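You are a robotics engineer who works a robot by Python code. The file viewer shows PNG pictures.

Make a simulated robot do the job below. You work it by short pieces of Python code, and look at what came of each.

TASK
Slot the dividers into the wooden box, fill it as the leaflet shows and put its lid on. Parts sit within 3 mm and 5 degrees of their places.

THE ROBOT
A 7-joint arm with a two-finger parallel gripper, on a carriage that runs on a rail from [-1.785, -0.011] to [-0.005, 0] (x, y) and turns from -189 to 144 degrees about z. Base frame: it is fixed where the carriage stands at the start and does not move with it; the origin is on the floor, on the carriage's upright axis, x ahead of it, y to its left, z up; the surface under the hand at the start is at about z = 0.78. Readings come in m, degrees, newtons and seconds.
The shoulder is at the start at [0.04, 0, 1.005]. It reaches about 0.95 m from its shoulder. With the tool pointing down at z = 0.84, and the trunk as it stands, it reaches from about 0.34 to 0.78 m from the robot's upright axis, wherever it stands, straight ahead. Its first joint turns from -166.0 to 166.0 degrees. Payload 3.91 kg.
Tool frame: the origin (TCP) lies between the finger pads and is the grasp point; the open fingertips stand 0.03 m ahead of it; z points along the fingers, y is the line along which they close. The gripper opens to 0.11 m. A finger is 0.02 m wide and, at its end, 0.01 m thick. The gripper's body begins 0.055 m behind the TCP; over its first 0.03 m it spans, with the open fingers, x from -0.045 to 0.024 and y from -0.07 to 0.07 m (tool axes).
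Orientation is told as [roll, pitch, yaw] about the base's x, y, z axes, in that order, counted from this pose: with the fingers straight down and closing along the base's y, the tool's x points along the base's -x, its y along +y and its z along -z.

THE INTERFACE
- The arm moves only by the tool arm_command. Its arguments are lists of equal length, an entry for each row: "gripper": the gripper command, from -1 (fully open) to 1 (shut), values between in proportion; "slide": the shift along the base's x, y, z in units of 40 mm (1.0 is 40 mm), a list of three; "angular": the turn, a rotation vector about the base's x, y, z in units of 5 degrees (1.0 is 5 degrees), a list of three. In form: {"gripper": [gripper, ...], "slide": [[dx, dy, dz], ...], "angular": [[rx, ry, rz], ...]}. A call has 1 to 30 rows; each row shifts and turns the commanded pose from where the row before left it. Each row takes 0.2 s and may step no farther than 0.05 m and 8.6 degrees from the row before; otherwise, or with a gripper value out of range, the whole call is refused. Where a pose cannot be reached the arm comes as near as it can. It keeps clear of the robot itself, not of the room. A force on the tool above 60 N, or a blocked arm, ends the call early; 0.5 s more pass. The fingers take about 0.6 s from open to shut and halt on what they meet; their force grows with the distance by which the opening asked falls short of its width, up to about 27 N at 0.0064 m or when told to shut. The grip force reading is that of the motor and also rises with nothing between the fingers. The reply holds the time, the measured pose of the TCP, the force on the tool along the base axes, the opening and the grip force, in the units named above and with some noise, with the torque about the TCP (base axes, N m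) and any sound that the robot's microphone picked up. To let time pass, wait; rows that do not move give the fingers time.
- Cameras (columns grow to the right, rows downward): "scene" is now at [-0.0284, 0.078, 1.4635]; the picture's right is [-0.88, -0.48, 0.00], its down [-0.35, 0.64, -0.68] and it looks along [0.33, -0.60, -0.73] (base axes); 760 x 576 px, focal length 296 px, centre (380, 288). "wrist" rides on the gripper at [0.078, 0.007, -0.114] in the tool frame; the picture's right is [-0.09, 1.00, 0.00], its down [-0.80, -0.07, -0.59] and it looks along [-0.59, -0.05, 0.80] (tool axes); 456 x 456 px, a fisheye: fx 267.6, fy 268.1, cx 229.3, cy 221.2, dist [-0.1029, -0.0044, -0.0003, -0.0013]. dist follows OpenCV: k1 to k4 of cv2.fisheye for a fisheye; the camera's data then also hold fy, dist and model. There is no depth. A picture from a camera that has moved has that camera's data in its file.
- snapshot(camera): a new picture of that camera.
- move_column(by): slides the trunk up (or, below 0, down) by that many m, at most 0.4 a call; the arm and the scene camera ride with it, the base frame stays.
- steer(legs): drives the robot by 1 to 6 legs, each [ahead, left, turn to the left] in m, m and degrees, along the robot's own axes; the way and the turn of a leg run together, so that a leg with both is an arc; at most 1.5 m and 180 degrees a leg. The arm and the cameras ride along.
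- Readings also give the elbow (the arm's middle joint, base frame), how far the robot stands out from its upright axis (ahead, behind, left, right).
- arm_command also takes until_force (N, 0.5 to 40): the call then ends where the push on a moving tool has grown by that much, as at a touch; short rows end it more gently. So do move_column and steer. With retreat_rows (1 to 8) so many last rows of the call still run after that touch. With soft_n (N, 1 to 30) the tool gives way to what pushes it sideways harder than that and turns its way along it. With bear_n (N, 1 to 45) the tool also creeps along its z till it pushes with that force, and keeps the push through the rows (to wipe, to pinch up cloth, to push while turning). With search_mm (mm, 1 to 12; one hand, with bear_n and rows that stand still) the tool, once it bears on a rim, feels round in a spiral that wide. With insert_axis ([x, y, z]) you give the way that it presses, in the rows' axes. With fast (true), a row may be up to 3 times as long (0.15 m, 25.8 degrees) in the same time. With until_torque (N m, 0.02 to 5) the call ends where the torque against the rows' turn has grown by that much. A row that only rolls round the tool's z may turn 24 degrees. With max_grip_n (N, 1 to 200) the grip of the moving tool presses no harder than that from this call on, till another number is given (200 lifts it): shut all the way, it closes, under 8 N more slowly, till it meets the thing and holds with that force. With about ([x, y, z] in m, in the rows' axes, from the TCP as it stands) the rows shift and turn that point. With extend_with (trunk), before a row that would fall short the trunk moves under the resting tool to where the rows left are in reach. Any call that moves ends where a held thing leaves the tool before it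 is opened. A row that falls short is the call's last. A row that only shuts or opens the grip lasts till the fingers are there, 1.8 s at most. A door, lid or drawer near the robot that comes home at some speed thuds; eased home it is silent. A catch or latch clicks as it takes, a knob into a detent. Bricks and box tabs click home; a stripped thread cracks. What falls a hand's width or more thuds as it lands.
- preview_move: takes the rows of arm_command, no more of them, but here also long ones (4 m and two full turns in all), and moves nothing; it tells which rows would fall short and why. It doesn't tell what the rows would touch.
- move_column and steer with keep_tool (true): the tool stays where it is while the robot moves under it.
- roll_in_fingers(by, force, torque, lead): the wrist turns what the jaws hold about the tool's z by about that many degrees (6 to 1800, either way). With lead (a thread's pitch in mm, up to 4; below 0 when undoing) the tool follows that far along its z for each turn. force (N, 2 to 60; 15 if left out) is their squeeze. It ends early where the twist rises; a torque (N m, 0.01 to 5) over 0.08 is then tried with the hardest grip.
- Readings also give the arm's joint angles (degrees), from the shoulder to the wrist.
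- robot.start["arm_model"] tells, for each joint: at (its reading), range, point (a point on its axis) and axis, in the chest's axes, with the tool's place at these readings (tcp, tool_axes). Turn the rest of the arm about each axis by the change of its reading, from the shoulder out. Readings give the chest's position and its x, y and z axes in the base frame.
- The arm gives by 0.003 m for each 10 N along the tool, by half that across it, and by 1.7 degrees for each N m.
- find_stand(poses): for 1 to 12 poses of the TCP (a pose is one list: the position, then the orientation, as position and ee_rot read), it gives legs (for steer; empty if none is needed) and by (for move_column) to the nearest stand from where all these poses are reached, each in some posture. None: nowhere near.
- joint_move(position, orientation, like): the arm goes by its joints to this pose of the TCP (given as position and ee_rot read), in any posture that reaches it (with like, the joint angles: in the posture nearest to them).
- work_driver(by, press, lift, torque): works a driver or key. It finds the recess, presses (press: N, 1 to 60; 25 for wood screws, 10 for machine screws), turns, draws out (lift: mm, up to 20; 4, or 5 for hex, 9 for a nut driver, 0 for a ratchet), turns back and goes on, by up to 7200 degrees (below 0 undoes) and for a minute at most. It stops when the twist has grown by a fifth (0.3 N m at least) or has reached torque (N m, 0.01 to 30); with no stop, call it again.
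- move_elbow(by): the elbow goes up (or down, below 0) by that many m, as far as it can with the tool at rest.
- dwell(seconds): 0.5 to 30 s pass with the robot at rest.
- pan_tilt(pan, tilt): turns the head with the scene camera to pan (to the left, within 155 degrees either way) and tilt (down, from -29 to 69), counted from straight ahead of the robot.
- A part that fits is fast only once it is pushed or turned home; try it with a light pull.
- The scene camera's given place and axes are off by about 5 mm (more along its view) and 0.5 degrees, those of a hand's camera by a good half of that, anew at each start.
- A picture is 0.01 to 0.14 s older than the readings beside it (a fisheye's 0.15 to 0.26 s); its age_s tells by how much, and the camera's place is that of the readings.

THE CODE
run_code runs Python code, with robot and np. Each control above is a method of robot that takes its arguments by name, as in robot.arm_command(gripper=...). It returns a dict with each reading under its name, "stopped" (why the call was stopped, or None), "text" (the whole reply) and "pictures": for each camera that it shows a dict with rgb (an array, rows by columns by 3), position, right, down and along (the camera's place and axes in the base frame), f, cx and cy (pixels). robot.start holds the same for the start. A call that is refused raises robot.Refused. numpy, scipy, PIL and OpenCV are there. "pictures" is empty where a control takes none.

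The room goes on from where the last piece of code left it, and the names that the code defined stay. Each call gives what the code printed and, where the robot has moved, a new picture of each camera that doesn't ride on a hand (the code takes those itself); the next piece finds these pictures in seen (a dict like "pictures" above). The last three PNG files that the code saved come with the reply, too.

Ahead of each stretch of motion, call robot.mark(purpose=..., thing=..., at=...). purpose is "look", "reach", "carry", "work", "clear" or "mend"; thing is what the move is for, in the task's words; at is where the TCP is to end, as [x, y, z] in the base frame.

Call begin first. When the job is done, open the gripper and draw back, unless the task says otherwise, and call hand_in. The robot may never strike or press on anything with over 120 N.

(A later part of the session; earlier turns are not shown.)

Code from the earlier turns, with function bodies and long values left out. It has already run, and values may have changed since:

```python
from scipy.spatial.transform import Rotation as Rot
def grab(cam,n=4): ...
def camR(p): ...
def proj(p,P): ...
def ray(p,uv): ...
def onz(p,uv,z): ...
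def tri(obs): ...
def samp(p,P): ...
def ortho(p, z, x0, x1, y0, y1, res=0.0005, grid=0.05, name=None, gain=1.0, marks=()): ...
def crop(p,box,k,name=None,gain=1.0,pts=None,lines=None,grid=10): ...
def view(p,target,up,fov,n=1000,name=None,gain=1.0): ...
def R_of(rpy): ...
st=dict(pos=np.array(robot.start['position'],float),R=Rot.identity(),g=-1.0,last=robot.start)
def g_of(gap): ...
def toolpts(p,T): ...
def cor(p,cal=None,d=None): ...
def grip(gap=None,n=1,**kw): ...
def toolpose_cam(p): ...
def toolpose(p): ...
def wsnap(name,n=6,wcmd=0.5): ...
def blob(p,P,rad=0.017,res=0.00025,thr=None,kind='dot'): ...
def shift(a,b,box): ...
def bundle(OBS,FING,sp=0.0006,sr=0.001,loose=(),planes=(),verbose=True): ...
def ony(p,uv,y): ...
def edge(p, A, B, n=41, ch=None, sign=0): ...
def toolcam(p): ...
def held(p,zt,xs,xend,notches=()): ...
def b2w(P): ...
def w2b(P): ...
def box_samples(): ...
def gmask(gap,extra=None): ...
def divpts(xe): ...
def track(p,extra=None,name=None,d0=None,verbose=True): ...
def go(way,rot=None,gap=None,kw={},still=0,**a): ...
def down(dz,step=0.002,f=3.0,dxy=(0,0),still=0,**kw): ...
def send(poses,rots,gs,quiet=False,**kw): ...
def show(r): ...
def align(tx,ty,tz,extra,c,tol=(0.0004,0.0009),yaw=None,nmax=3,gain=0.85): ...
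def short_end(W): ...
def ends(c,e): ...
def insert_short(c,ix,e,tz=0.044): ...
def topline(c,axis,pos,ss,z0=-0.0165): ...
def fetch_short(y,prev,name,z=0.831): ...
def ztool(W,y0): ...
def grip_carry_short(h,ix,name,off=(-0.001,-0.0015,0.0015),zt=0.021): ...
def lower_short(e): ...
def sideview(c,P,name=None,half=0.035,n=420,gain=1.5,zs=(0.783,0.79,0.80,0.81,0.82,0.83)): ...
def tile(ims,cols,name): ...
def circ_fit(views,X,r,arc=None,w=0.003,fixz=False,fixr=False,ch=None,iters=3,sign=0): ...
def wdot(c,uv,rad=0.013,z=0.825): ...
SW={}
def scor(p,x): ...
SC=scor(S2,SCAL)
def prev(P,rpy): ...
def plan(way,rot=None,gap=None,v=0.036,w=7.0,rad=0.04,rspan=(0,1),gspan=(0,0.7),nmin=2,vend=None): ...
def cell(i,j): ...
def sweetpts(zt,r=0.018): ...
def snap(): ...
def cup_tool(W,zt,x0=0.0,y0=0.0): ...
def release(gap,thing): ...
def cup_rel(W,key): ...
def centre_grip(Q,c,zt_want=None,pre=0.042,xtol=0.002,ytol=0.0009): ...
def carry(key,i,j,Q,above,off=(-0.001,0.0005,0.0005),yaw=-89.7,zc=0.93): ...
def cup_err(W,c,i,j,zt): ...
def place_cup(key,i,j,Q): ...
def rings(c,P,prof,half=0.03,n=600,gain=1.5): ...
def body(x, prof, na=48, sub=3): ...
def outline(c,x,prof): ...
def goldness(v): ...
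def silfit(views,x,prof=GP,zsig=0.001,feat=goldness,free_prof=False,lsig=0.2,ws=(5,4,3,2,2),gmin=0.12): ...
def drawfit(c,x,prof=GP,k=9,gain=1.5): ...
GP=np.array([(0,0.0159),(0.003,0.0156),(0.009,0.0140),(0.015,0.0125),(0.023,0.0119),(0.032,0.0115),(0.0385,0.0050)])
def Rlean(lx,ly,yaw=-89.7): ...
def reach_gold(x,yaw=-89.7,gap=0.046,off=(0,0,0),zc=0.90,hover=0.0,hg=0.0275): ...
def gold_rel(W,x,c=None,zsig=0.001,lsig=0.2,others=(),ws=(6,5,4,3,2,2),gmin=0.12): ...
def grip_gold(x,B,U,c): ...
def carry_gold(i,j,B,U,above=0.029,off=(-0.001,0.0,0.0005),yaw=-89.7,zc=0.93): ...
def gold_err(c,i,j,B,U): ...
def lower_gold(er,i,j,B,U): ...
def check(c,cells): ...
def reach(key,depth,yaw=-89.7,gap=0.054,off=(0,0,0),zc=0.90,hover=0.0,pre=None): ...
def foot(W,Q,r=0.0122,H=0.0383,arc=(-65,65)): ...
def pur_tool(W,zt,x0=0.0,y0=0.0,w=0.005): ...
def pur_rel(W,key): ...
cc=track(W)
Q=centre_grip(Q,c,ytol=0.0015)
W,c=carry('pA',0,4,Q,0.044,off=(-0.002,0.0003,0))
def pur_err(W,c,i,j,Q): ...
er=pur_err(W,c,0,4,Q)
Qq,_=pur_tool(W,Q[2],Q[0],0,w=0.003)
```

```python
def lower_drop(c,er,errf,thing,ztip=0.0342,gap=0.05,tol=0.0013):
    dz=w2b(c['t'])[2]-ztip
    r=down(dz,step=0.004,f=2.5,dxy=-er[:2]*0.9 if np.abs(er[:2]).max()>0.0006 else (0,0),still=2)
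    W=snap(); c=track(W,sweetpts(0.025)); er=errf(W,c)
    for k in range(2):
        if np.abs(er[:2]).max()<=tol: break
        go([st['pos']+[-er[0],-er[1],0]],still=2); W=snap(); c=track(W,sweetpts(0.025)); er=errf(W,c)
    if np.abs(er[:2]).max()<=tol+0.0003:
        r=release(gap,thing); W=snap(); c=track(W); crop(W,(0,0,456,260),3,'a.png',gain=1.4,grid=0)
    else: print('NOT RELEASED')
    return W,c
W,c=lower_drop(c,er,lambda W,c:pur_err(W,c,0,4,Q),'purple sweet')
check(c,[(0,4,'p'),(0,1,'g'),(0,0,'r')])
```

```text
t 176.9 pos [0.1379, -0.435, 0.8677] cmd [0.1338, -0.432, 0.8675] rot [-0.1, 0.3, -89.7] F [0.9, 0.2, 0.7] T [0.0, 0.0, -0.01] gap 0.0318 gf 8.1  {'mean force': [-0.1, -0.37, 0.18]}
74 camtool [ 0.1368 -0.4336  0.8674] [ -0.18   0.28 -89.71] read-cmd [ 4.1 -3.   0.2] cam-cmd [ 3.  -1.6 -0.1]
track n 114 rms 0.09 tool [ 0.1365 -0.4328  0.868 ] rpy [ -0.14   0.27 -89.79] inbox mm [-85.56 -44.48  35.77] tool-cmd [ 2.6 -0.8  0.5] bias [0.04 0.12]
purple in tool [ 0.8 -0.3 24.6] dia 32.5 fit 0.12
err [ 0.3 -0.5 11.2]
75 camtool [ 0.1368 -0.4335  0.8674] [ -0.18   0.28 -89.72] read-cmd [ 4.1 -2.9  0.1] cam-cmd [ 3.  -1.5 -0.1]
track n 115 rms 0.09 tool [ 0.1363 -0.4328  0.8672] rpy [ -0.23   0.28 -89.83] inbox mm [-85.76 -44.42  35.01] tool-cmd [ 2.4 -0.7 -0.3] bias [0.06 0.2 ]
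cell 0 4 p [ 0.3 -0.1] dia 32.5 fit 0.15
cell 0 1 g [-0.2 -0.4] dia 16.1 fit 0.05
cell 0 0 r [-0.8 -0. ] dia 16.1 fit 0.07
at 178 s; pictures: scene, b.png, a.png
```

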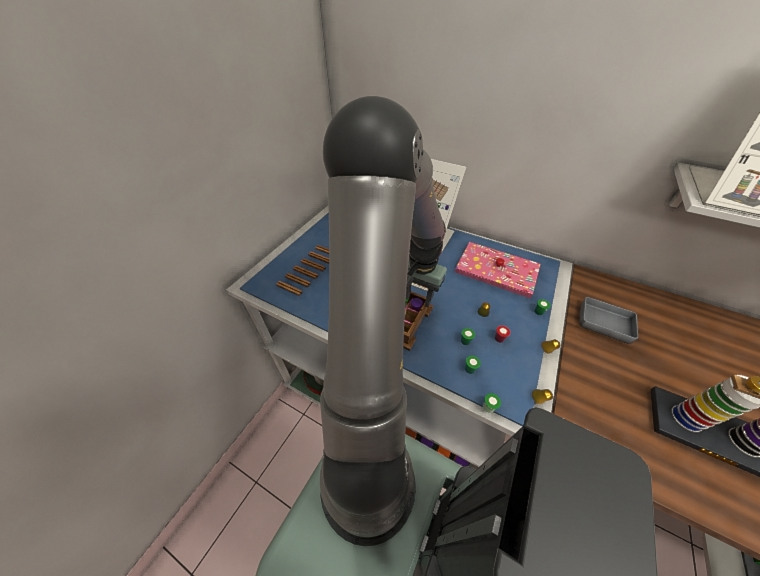

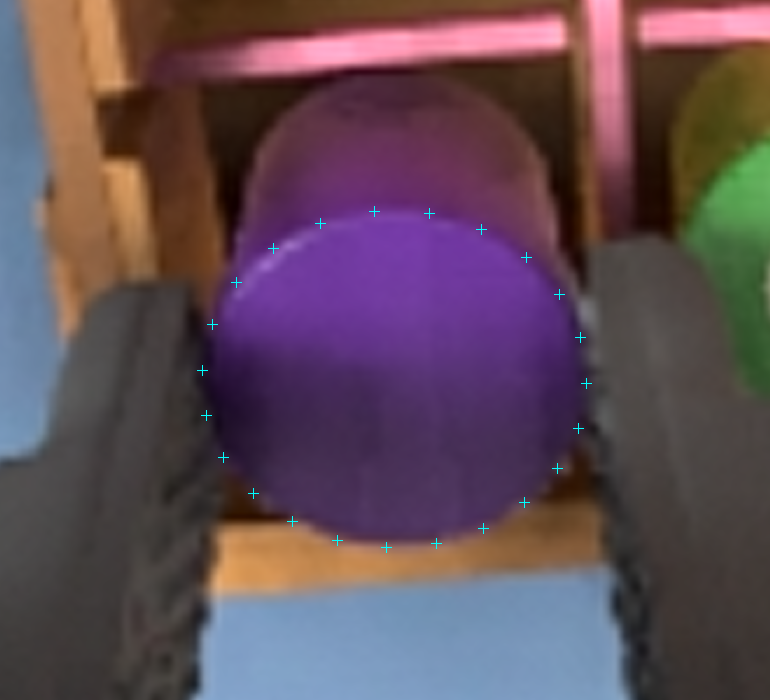

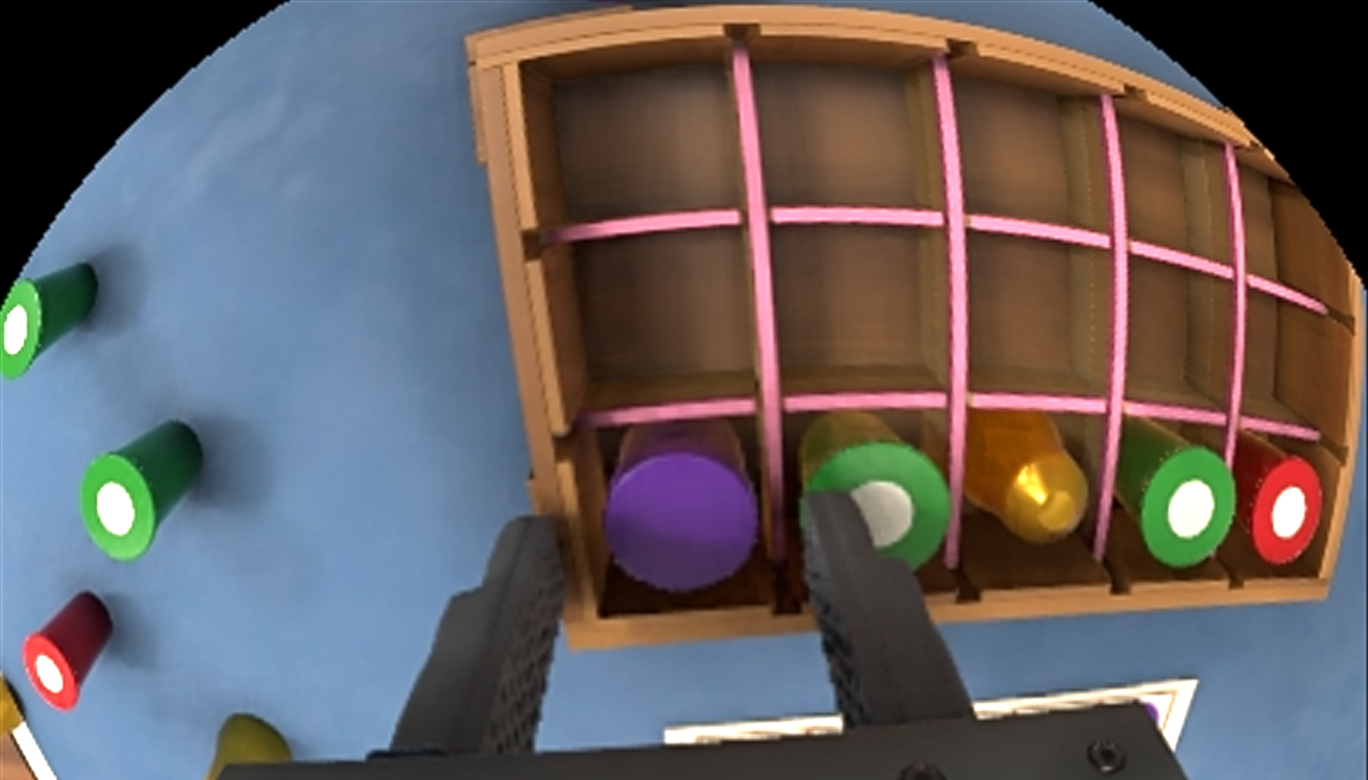

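```python
def grip_gold(x,B,U,c):
    S=B+U*0.031; Q=centre_grip(np.array([S[0],S[1],B[2]]),c,zt_want=0.0592,pre=0.034,ytol=0.0012)
    W=snap(); x,B,U,c=gold_rel(W,x,ws=(4,3,2,2),zsig=0.0007); return B,U
xB=np.array([-0.035,-0.5227,0.7865,0,0])
W=reach_gold(xB,off=(-0.002,0.001,0),hg=0.029,zc=0.895); crop(W,(0,0,456,260),2.5,'a.png',gain=1.3,grid=0)
xB,B,U,c=gold_rel(W,xB); c_yB=c
xC2,_=silfit([c,SC],[-0.2133,-0.489,0.7855,-0.2,0.0],prof=GP,zsig=0.001,ws=(4,3,2,2)); drawfit(c,xC2,GP).save('c.png')
```

```text
t 180.6 pos [-0.0345, -0.5241, 0.8436] cmd [-0.037, -0.5217, 0.8455] rot [0.0, 0.3, -89.6] F [0.1, 0.3, 0.3] T [-0.04, 0.0, -0.03] gap 0.0465 gf 0.0  {'mean force': [-0.34, -0.04, -0.44]}
76 camtool [-0.0351 -0.5227  0.8437] [-8.000e-02  2.300e-01 -8.966e+01] read-cmd [ 2.5 -2.4 -1.9] cam-cmd [ 1.9 -1.  -1.8]
base [ -35.5 -523.2  788.8] lean deg [1.4 1.5] n 59 med px 0.18 
tool frame: base [-1.1 -0.1 55.9] shoulder [-0.2  0.6 24.9] lean [1.7 1.3]
base [-212.3 -490.9  784.2] lean deg [-19.    2.3] n 115 med px 0.27
at 181 s; pictures: scene, a.png, b.png, c.png
```

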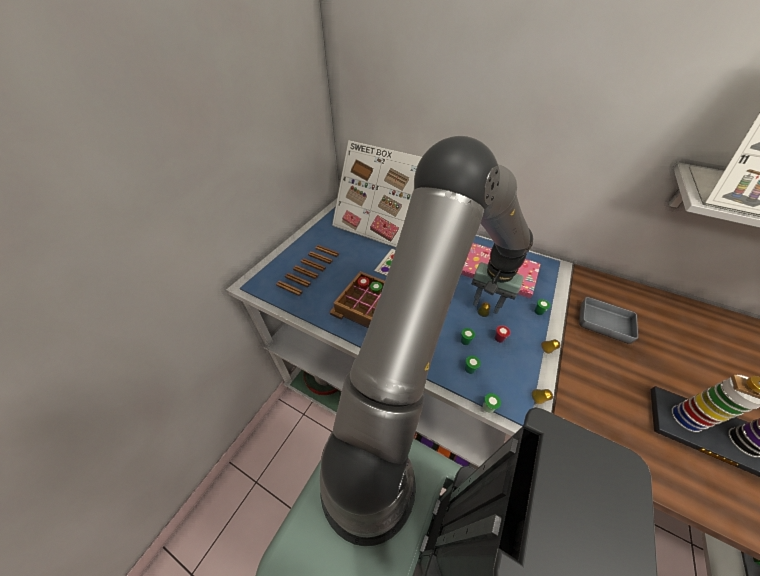

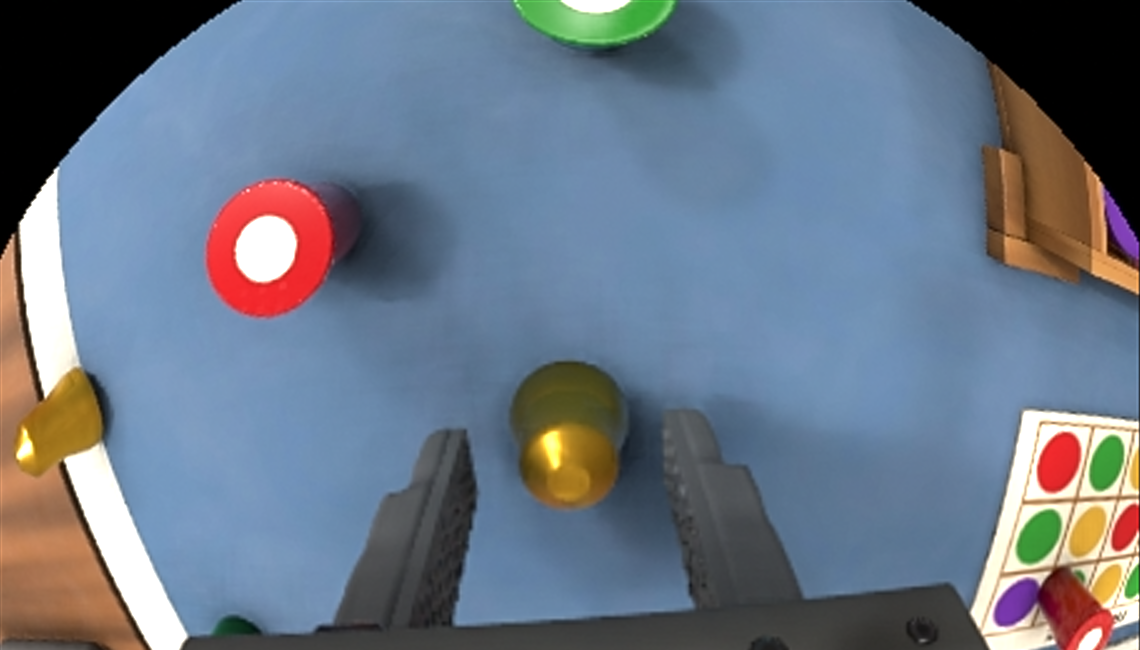

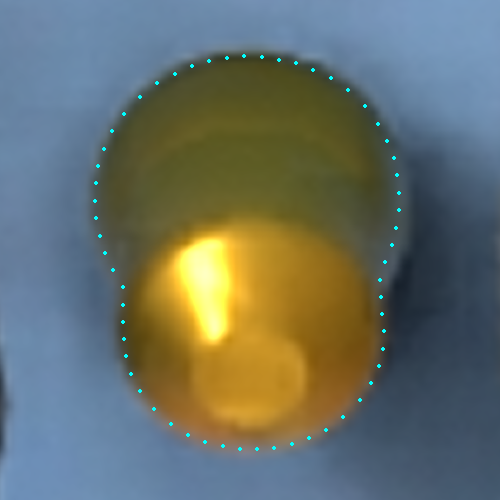

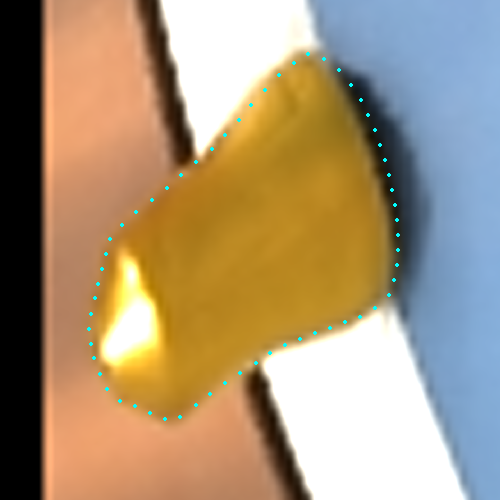

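```python
xB,B,U,c=gold_rel(W,np.array([-0.035,-0.5227,0.7865,0,0]),zsig=0.0002,lsig=0.003)
Q=centre_grip(np.array([B[0],B[1],B[2]]),c,pre=0.034,ytol=0.0012)
W=snap(); x_,B,U,c=gold_rel(W,xB,ws=(3,2,2),zsig=0.0002,lsig=0.01)
W,c,er=carry_gold(1,3,B,U,off=(-0.0018,-0.0008,0.0005))
```

```text
base [ -35.7 -523.7  786.8] lean deg [ 1.4 -0.1] n 59 med px 0.20 
tool frame: base [-1.7 -0.2 57.9] shoulder [-1.6  0.5 26.9] lean [0.2 1.3]
t 182.7 pos [-0.0345, -0.524, 0.8436] cmd [-0.037, -0.5217, 0.8455] rot [0.0, 0.3, -89.6] F [-0.6, -1.0, 0.2] T [0.0, -0.03, -0.02] gap 0.024 gf 7.4  {'mean force': [0.09, 0.09, 0.11]}
77 camtool [-0.0351 -0.5227  0.8437] [-7.000e-02  2.200e-01 -8.966e+01] read-cmd [ 2.5 -2.3 -1.9] cam-cmd [ 1.9 -1.  -1.8]
base [ -35.8 -524.   786.8] lean deg [1.4 0. ] n 43 med px 0.12 
tool frame: base [-2.  -0.4 57.9] shoulder [-1.8  0.4 26.9] lean [0.3 1.4]
t 186.5 pos [0.1805, -0.3889, 0.8768] cmd [0.1773, -0.3869, 0.8783] rot [-0.1, 0.1, -89.7] F [0.8, 0.5, 0.6] T [0.02, 0.02, 0.03] gap 0.024 gf 8.3  {'mean force': [-0.32, -0.09, 0.06]}
78 camtool [ 0.1809 -0.389   0.8752] [-2.100e-01  8.000e-02 -8.966e+01] read-cmd [ 3.2 -2.  -1.5] cam-cmd [ 3.6 -2.1 -3.1]
track n 117 rms 0.07 tool [ 0.1799 -0.3874  0.8767] rpy [ -0.17  -0.13 -89.74] inbox mm [-41.92   0.74  44.54] tool-cmd [ 2.6 -0.5 -1.6] bias [-0.13  0.17]
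base err [  0.6  -1.4 -13.4] lean [1.6 0.4]
at 187 s; pictures: scene, b.png, a.png, c.png
```

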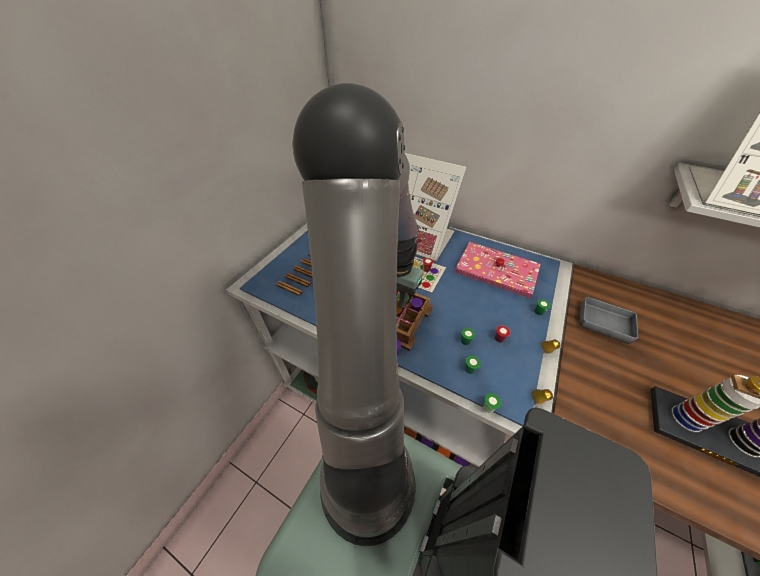

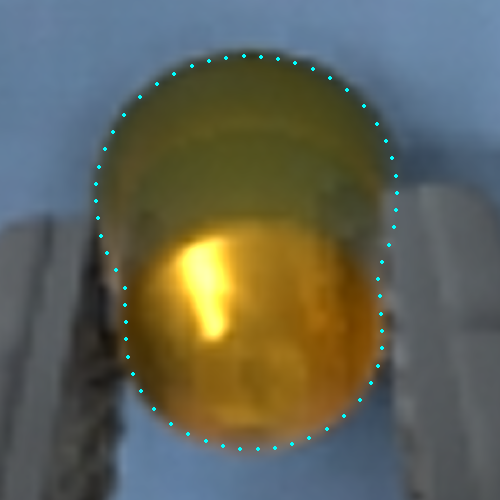

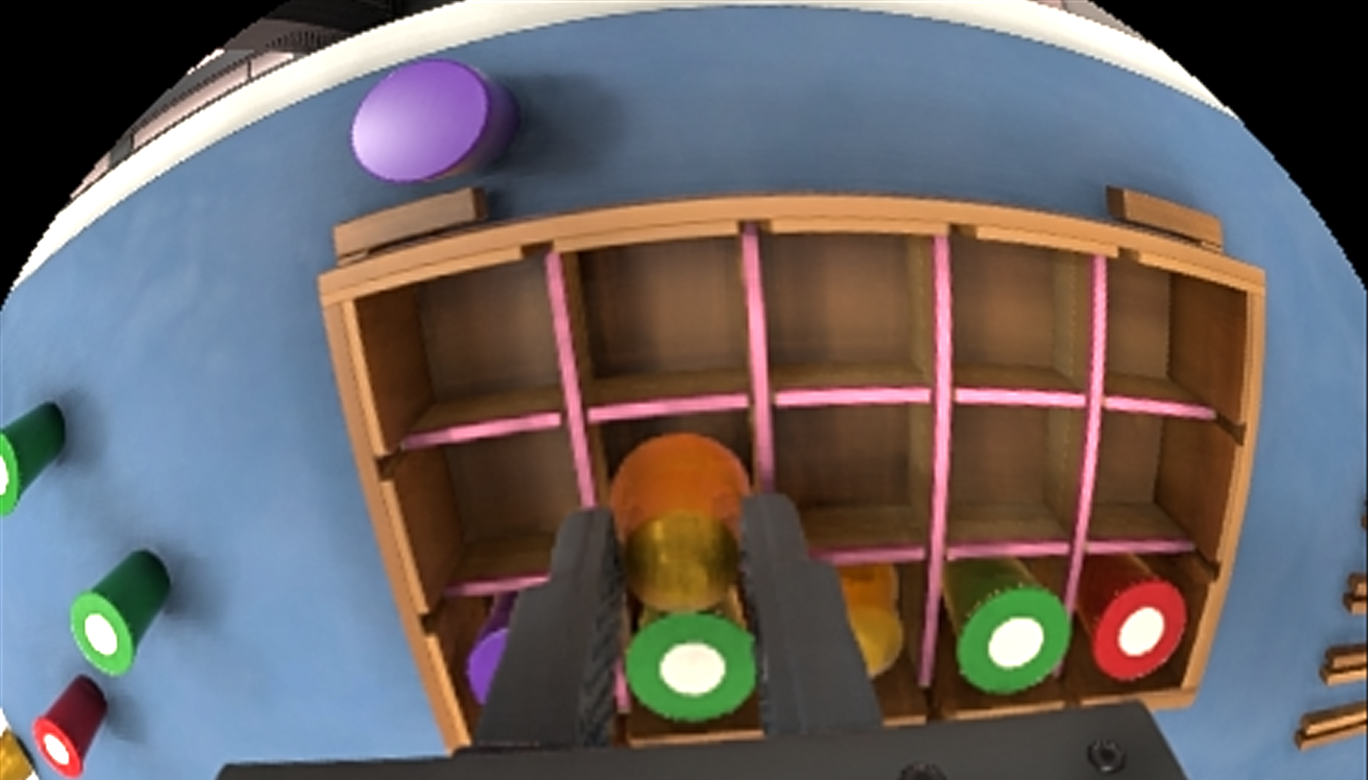

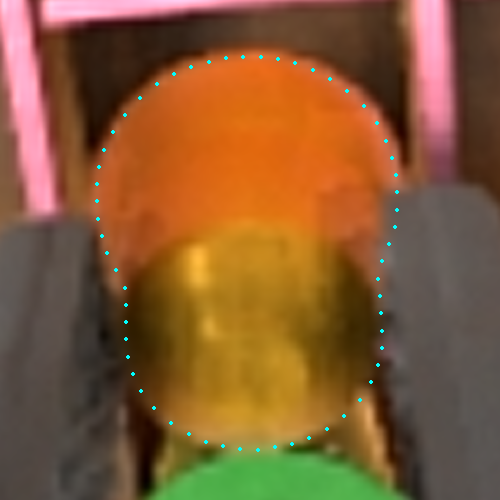

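```python
B=np.array([-0.0016,0.0,0.0579]); U=np.array([0,0,-1.]); er=gold_err(c,1,3,B,U)
W,c,er=lower_gold(er,1,3,B,U)
if np.abs(er[:2]).max()<0.0014:
    release(0.04,'gold sweet')
print(prev([-0.232,-0.49,0.84],Rlean(-0.33,0)[0].as_euler('xyz',degrees=True)))
print(prev([-0.232,-0.34,0.84],Rlean(-0.33,0)[0].as_euler('xyz',degrees=True)))
```

```text
base err [  1.   -1.  -13.4] lean [0.2 0.1]
t 188.7 pos [0.1802, -0.3886, 0.8492] cmd [0.1764, -0.386, 0.8492] rot [-0.1, 0.0, -89.7] F [-0.2, -0.5, 1.0] T [-0.03, -0.06, -0.01] gap 0.024 gf 8.0 STOP stopped in row 8: the force on the tool changed by as much as was asked; th {}
79 camtool [ 0.1794 -0.3881  0.8497] [-1.200e-01  8.000e-02 -8.975e+01] read-cmd [ 3.8 -2.6  0. ] cam-cmd [ 3.  -2.   0.5]
track n 112 rms 0.07 tool [ 0.1792 -0.3863  0.8495] rpy [-1.300e-01  2.000e-02 -8.975e+01] inbox mm [-42.63   1.82  17.28] tool-cmd [ 2.8 -0.3  0.3] bias [-0.09  0.21]
base err [  0.3   0.2 -40.6] lean [ 0.1 -0. ]
every row is in reach
every row is in reach
at 189 s; pictures: scene, c.png, a.png
```

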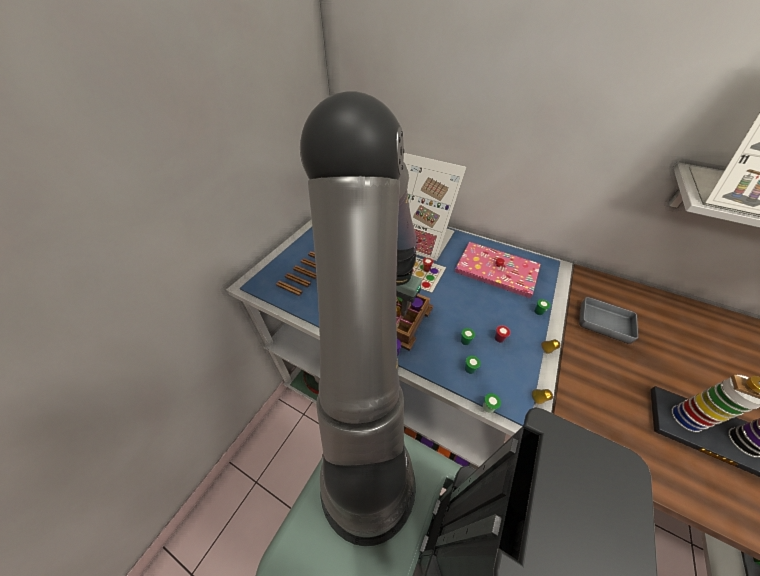

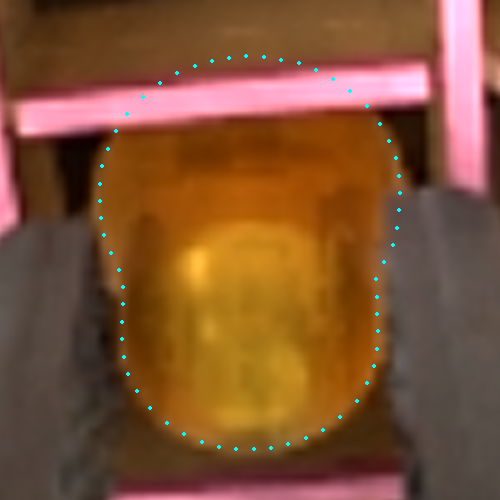

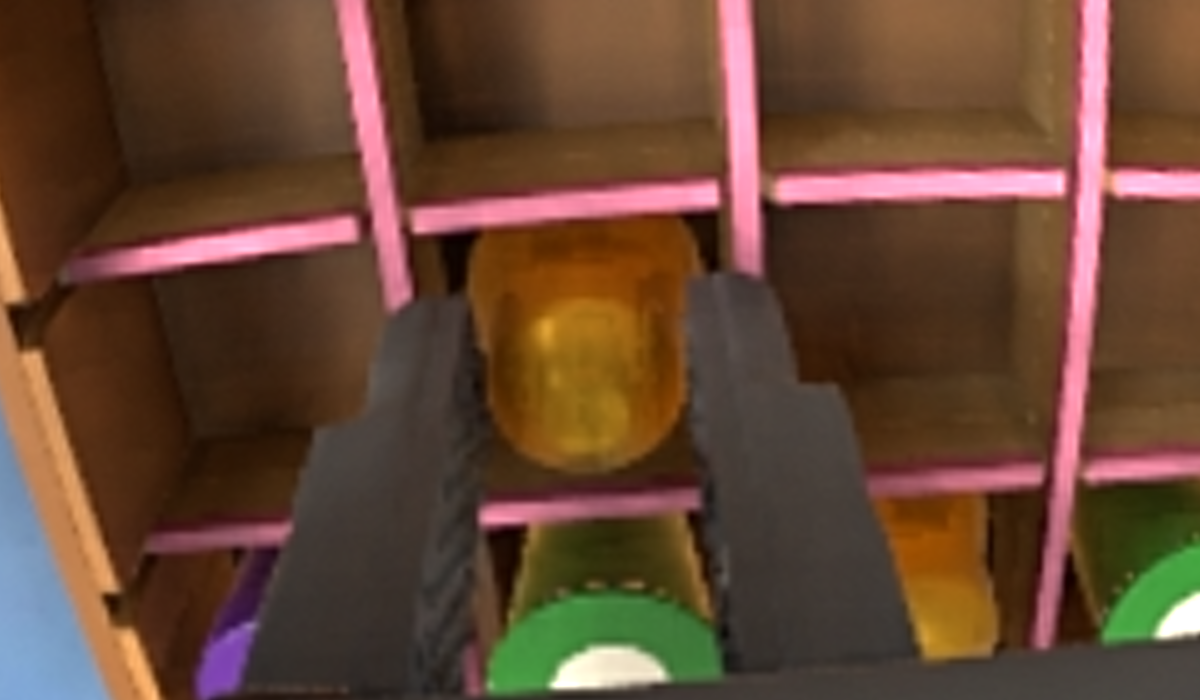

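```python
xC=np.array([-0.2123,-0.490,0.7845,np.tan(np.radians(-17.5)),0])
W=reach_gold(xC,off=(-0.002,0.001,0.001),hg=0.029,gap=0.05,zc=0.90); crop(W,(0,0,456,260),2.5,'a.png',gain=1.3,grid=0)
xC,B,U,c=gold_rel(W,xC,zsig=0.0005)
```

```text
t 193.8 pos [-0.2296, -0.4899, 0.8425] cmd [-0.232, -0.489, 0.8418] rot [17.5, 0.0, -89.6] F [0.0, -0.1, 0.7] T [0.01, 0.02, 0.01] gap 0.0503 gf 0.0  {'mean force': [0.1, -0.13, -0.26]}
80 camtool [-0.2293 -0.4909  0.8412] [ 1.752e+01  2.000e-02 -8.962e+01] read-cmd [ 2.4 -0.9  0.7] cam-cmd [ 2.7 -1.9 -0.6]
base [-211.2 -490.4  786. ] lean deg [-25.4   1.4] n 57 med px 0.16 
tool frame: base [-1.1  1.4 59.1] shoulder [-0.3 -2.1 28.3] lean [ 1.5 -6.4]
at 194 s; pictures: scene, a.png, b.png
```

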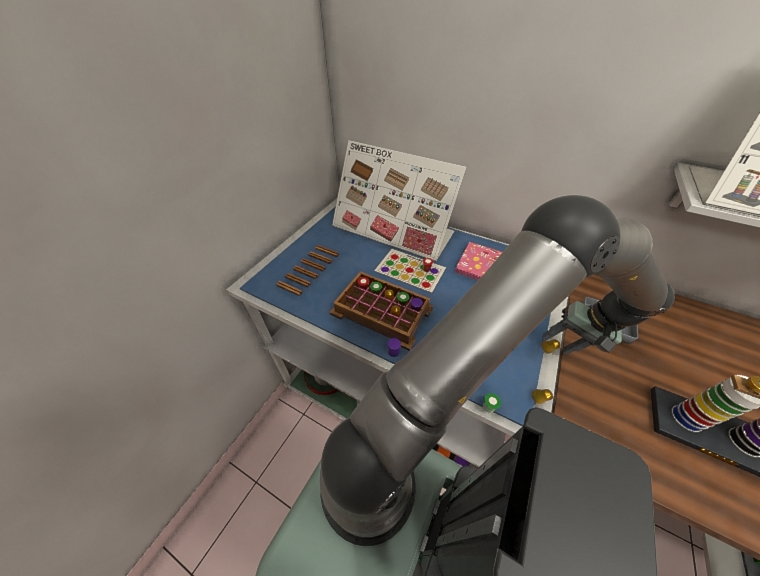

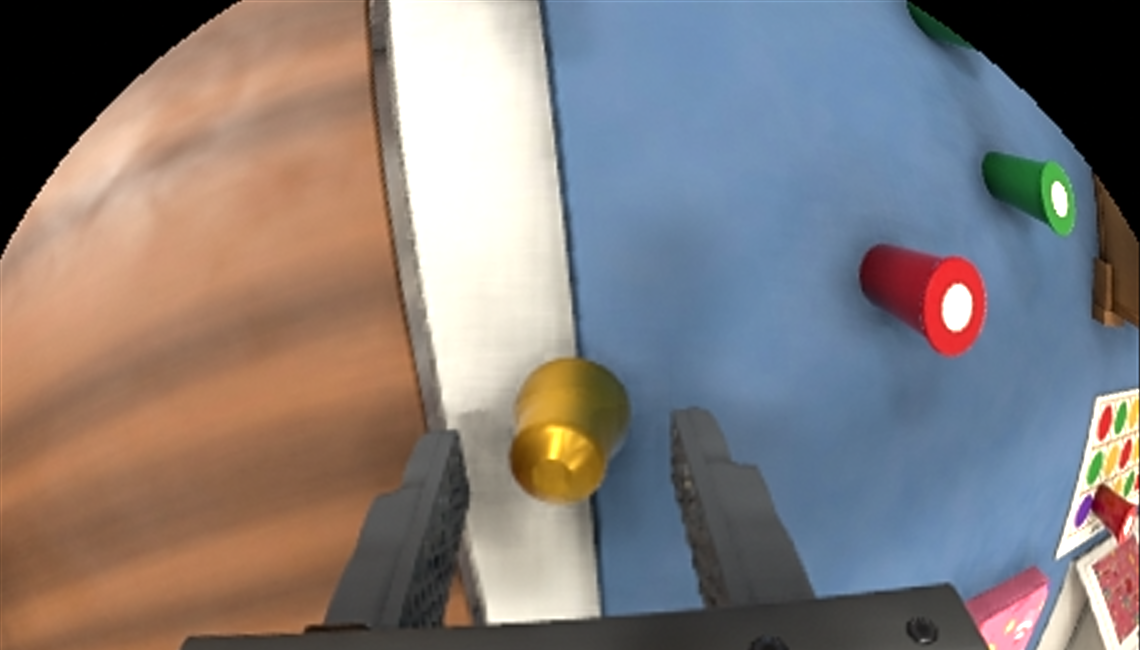

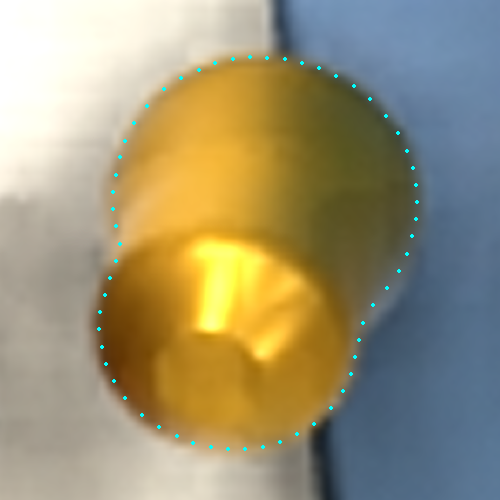

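```python
def match_gold(B,U,c,h=0.0588,gap=0.04):
    d=c['Rt']@(B+U*h); ax=np.cross([0,0,-1.],U); ax[1]=0   # roll only, about the tool's x
    go([st['pos']+d],rot=Rot.from_rotvec(c['Rt']@ax)*st['R'],gap=gap,w=3,still=2)
match_gold(B,U,c)
W=snap(); xC,B,U,c=gold_rel(W,xC,zsig=0.0005)
B,U=grip_gold(xC,B,U,c)
```

```text
t 195.4 pos [-0.2341, -0.49, 0.8413] cmd [-0.2368, -0.4886, 0.8395] rot [24.1, 0.1, -89.6] F [-0.5, -0.3, 0.2] T [0.04, 0.03, 0.0] gap 0.0405 gf 0.1  {'mean force': [-0.04, -0.03, -0.15]}
81 camtool [-0.2342 -0.49    0.8412] [ 23.91   0.11 -89.59] read-cmd [ 2.7 -1.4  1.8] cam-cmd [ 2.5 -1.5  1.7]
base [-212.2 -489.3  785.9] lean deg [-26.3   1.3] n 54 med px 0.12 
tool frame: base [-0.5 -1.4 59.1] shoulder [ 0.3 -1.8 28.1] lean [ 1.5 -0.6]
t 197.5 pos [-0.2344, -0.4902, 0.8408] cmd [-0.2383, -0.4886, 0.8389] rot [24.0, 0.0, -89.6] F [0.7, 0.2, 0.9] T [0.03, 0.0, -0.05] gap 0.0233 gf 8.3  {'mean force': [0.0, 0.33, 0.3]}
82 camtool [-0.2361 -0.4895  0.8404] [ 2.395e+01  7.000e-02 -8.960e+01] read-cmd [ 3.9 -1.6  1.9] cam-cmd [ 2.2 -0.9  1.5]
base [-212.  -490.5  785.2] lean deg [-24.2  -0.5] n 37 med px 0.14 
tool frame: base [-1.7 -0.1 59.8] shoulder [-1.9  0.5 28.8] lean [-0.3  1.1]
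at 198 s; pictures: scene, b.png
```

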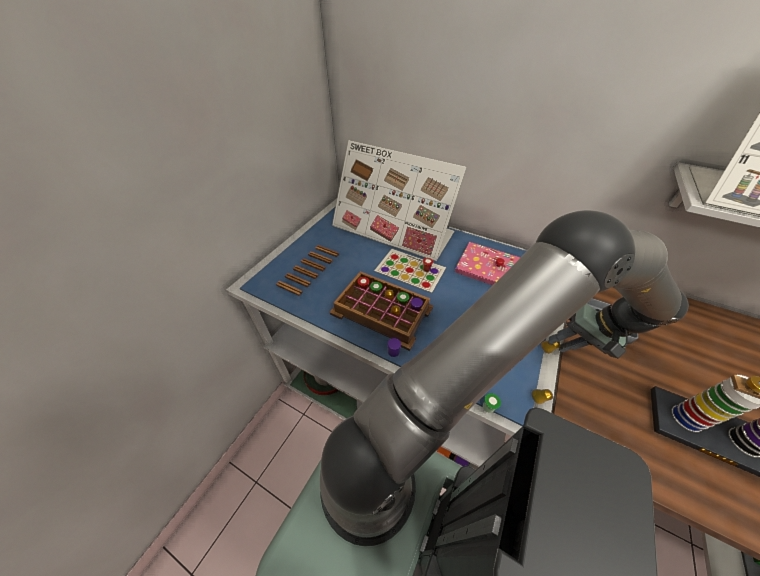

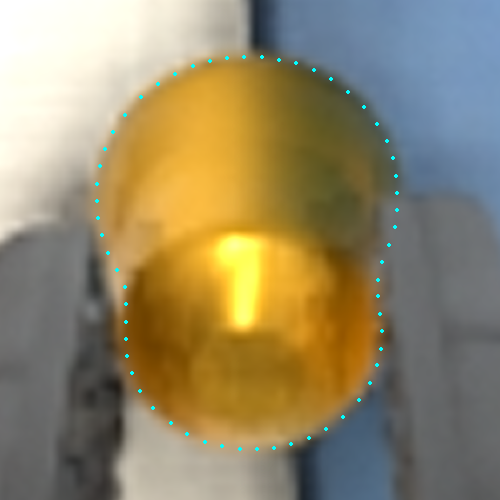

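```python
W,c,er=carry_gold(1,1,B,U,off=(-0.001,0.0008,0.001))
```

```text
t 202.7 pos [0.2645, -0.3874, 0.8819] cmd [0.264, -0.3851, 0.8807] rot [0.2, 0.1, -89.9] F [0.1, -0.3, 0.2] T [0.0, 0.02, 0.0] gap 0.0232 gf 8.0  {'mean force': [0.09, -0.04, -0.48]}
83 camtool [ 0.2639 -0.3856  0.8826] [ 1.300e-01  3.000e-02 -8.998e+01] read-cmd [ 0.5 -2.3  1.2] cam-cmd [-0.1 -0.5  1.9]
track n 119 rms 0.08 tool [ 0.2647 -0.3848  0.8824] rpy [ 6.000e-02 -8.000e-02 -8.999e+01] inbox mm [42.87  2.92 50.18] tool-cmd [0.7 0.4 1.7] bias [-0.19  0.18]
base err [-0.2  1.1 -9.6] lean [ 1.  -0.2]
at 203 s; pictures: scene, a.png, c.png
```

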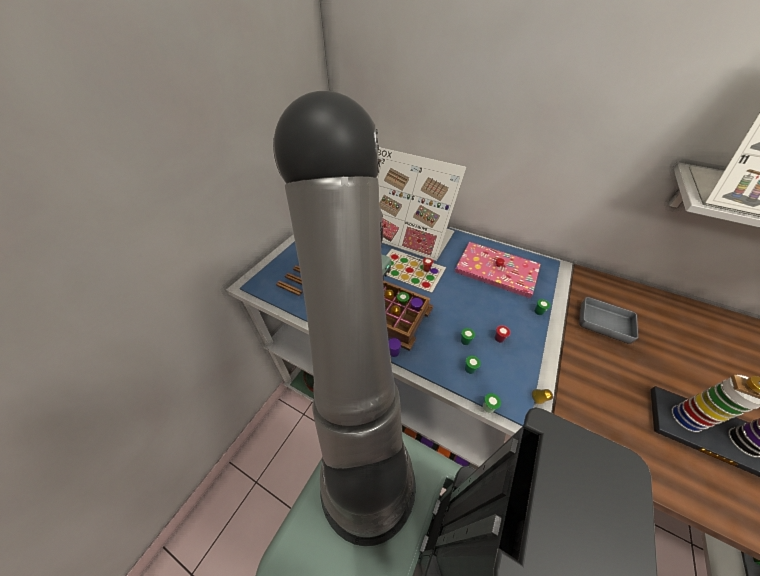

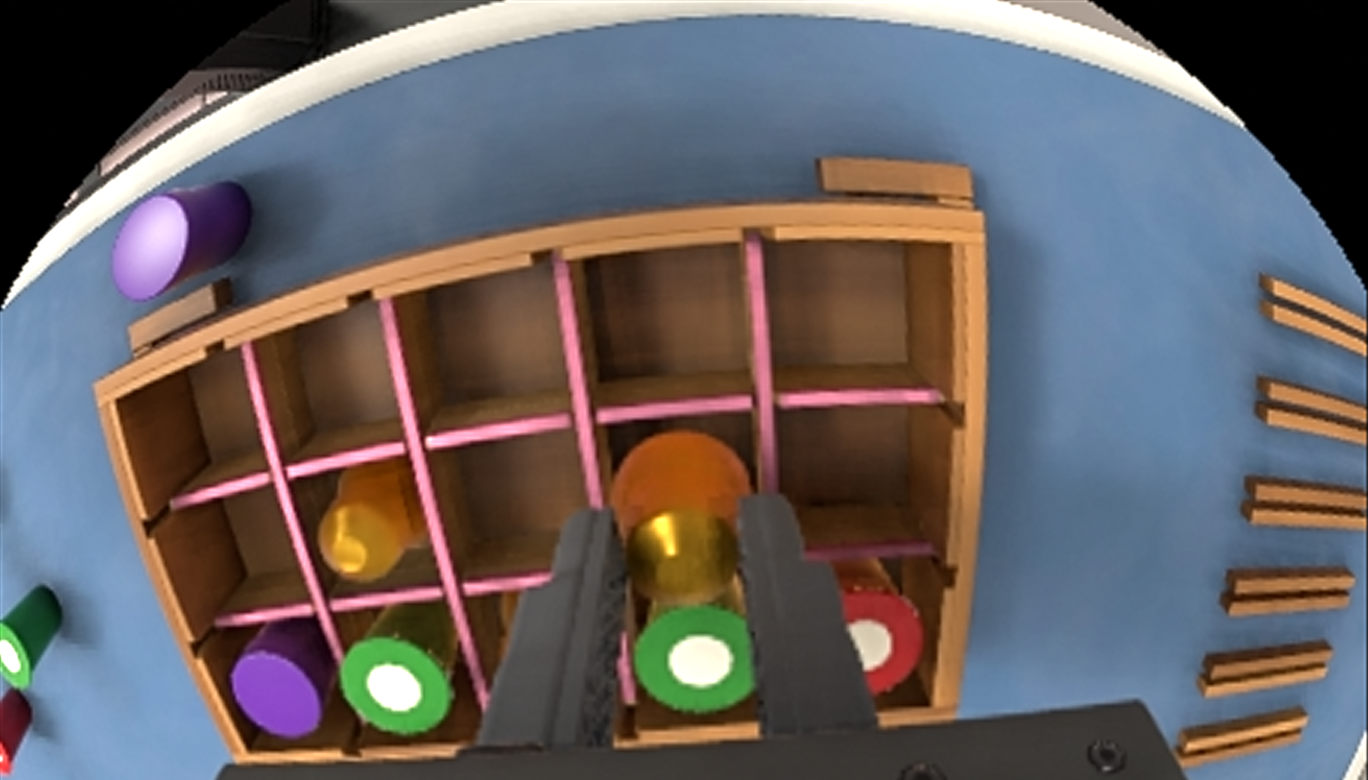

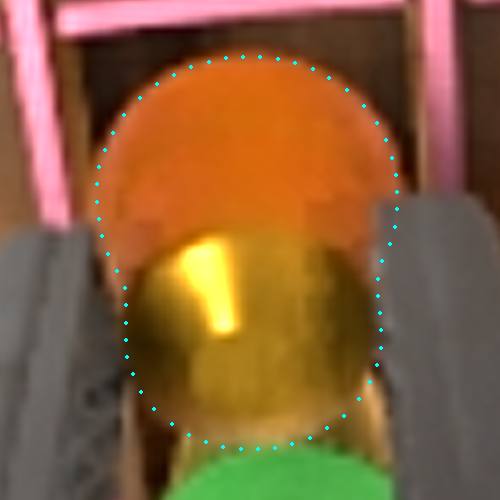

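```python
W,c,er=lower_gold(er,1,1,B,U)
if np.abs(er[:2]).max()<0.0014:
    release(0.04,'gold sweet')
    W=reach('rB',0.006,off=(-0.002,0.0015,0)); Q,c=cup_rel(W,'rB')
```

```text
t 205.1 pos [0.2668, -0.3891, 0.8523] cmd [0.2642, -0.3861, 0.8523] rot [0.2, 0.1, -89.9] F [0.4, -0.2, -0.3] T [-0.03, 0.0, 0.01] gap 0.023 gf 8.0 STOP stopped in row 9: the force on the tool changed by as much as was asked; th {}
84 camtool [ 0.2662 -0.3879  0.8522] [-3.000e-02  8.000e-02 -8.992e+01] read-cmd [ 2.6 -3.   0. ] cam-cmd [ 2.1 -1.8 -0.1]
track n 112 rms 0.07 tool [ 0.2664 -0.3866  0.8525] rpy [ 6.000e-02 -9.000e-02 -8.999e+01] inbox mm [44.64  1.12 20.28] tool-cmd [ 2.3 -0.4  0.2] bias [-0.12  0.21]
base err [  1.5  -0.7 -39.5] lean [ 1.  -0.2]
at 205 s; pictures: scene, c.png, a.png
```

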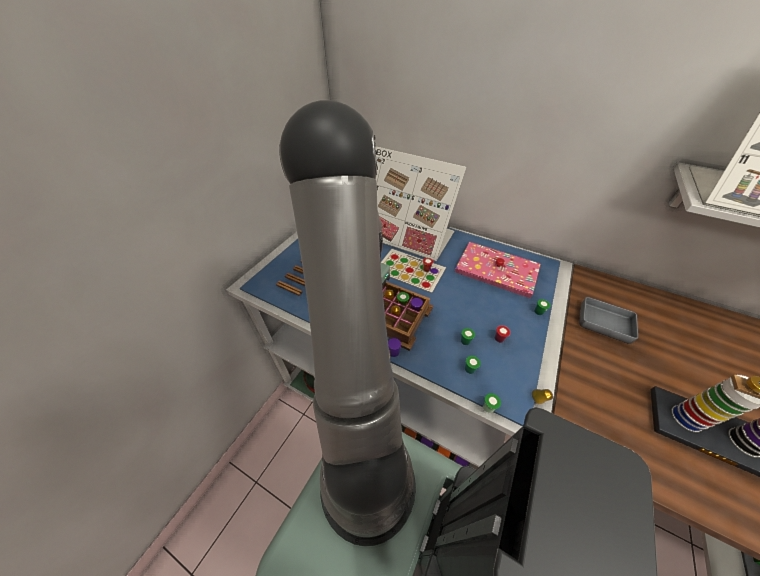

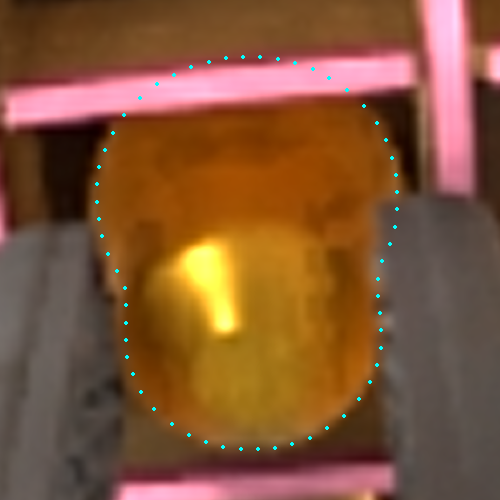

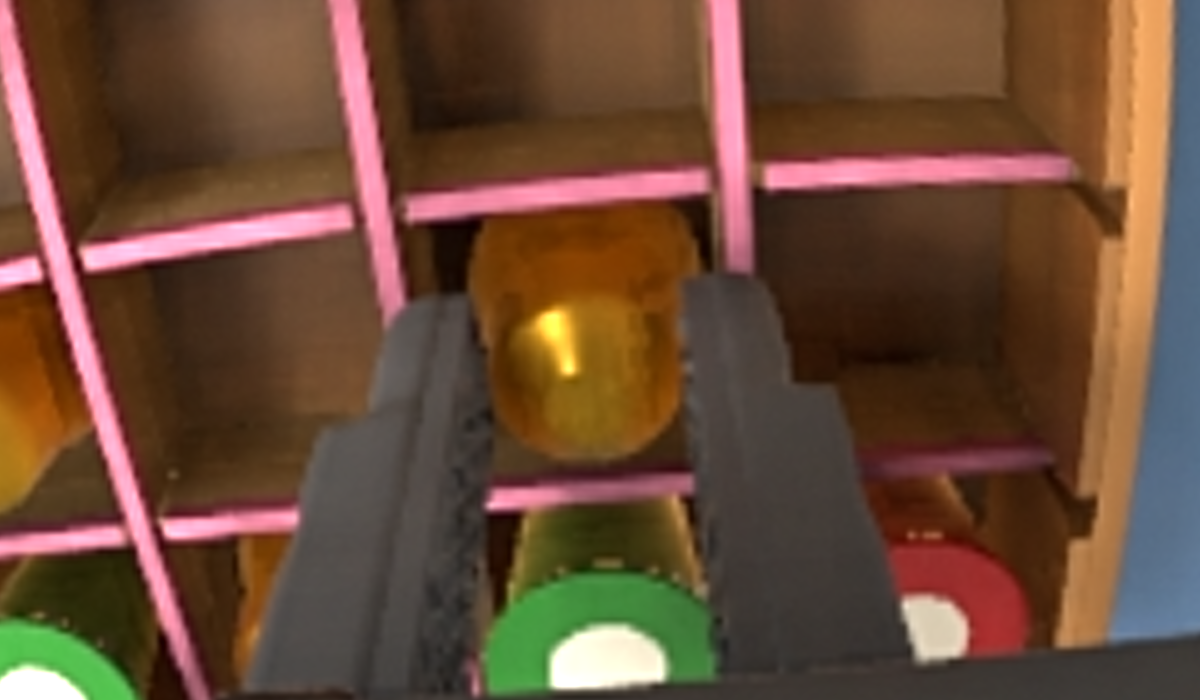

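```python
B=np.array([-0.0023,-0.0001,0.0612])
go([st['pos']+[-0.0016,0.0013,0.0004]],still=2)
W=snap(); c=track(W,sweetpts(0.018)); er=gold_err(c,1,1,B,U)
if np.abs(er[:2]).max()<0.0011:
    release(0.04,'gold sweet')
    W=reach('rB',0.006,off=(-0.002,0.0015,0)); Q,c=cup_rel(W,'rB')
```

```text
t 205.9 pos [0.2666, -0.3864, 0.8533] cmd [0.2626, -0.3848, 0.8527] rot [0.2, 0.1, -89.9] F [0.7, -0.3, 0.1] T [-0.02, 0.0, 0.0] gap 0.023 gf 8.7  {'mean force': [-0.1, -0.14, 0.14]}
85 camtool [ 0.2646 -0.385   0.8522] [ 6.000e-02  3.000e-02 -8.997e+01] read-cmd [ 4.  -1.6  0.6] cam-cmd [ 2.  -0.2 -0.5]
track n 112 rms 0.07 tool [ 0.2654 -0.3848  0.8526] rpy [  0.11  -0.11 -89.98] inbox mm [43.59  2.85 20.39] tool-cmd [ 2.8 -0.  -0.1] bias [-0.14  0.18]
base err [  0.5   0.4 -40.8] lean [ 1.  -0.1]
t 210.0 pos [0.1753, -0.609, 0.8486] cmd [0.1735, -0.6077, 0.849] rot [-0.2, 0.0, -89.8] F [-0.4, -0.9, -0.1] T [0.0, 0.0, -0.02] gap 0.0535 gf 0.1  {'mean force': [0.32, 0.1, 0.1]}
86 camtool [ 0.1747 -0.6093  0.847 ] [-3.200e-01 -2.000e-02 -8.994e+01] read-cmd [ 1.8 -1.3 -0.4] cam-cmd [ 1.1 -1.6 -2. ]
by arm [-1.6  1.1 23.5] by size [-0.7  1.2 21.9] d 16.26
at 210 s; pictures: scene, c.png, a.png
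```

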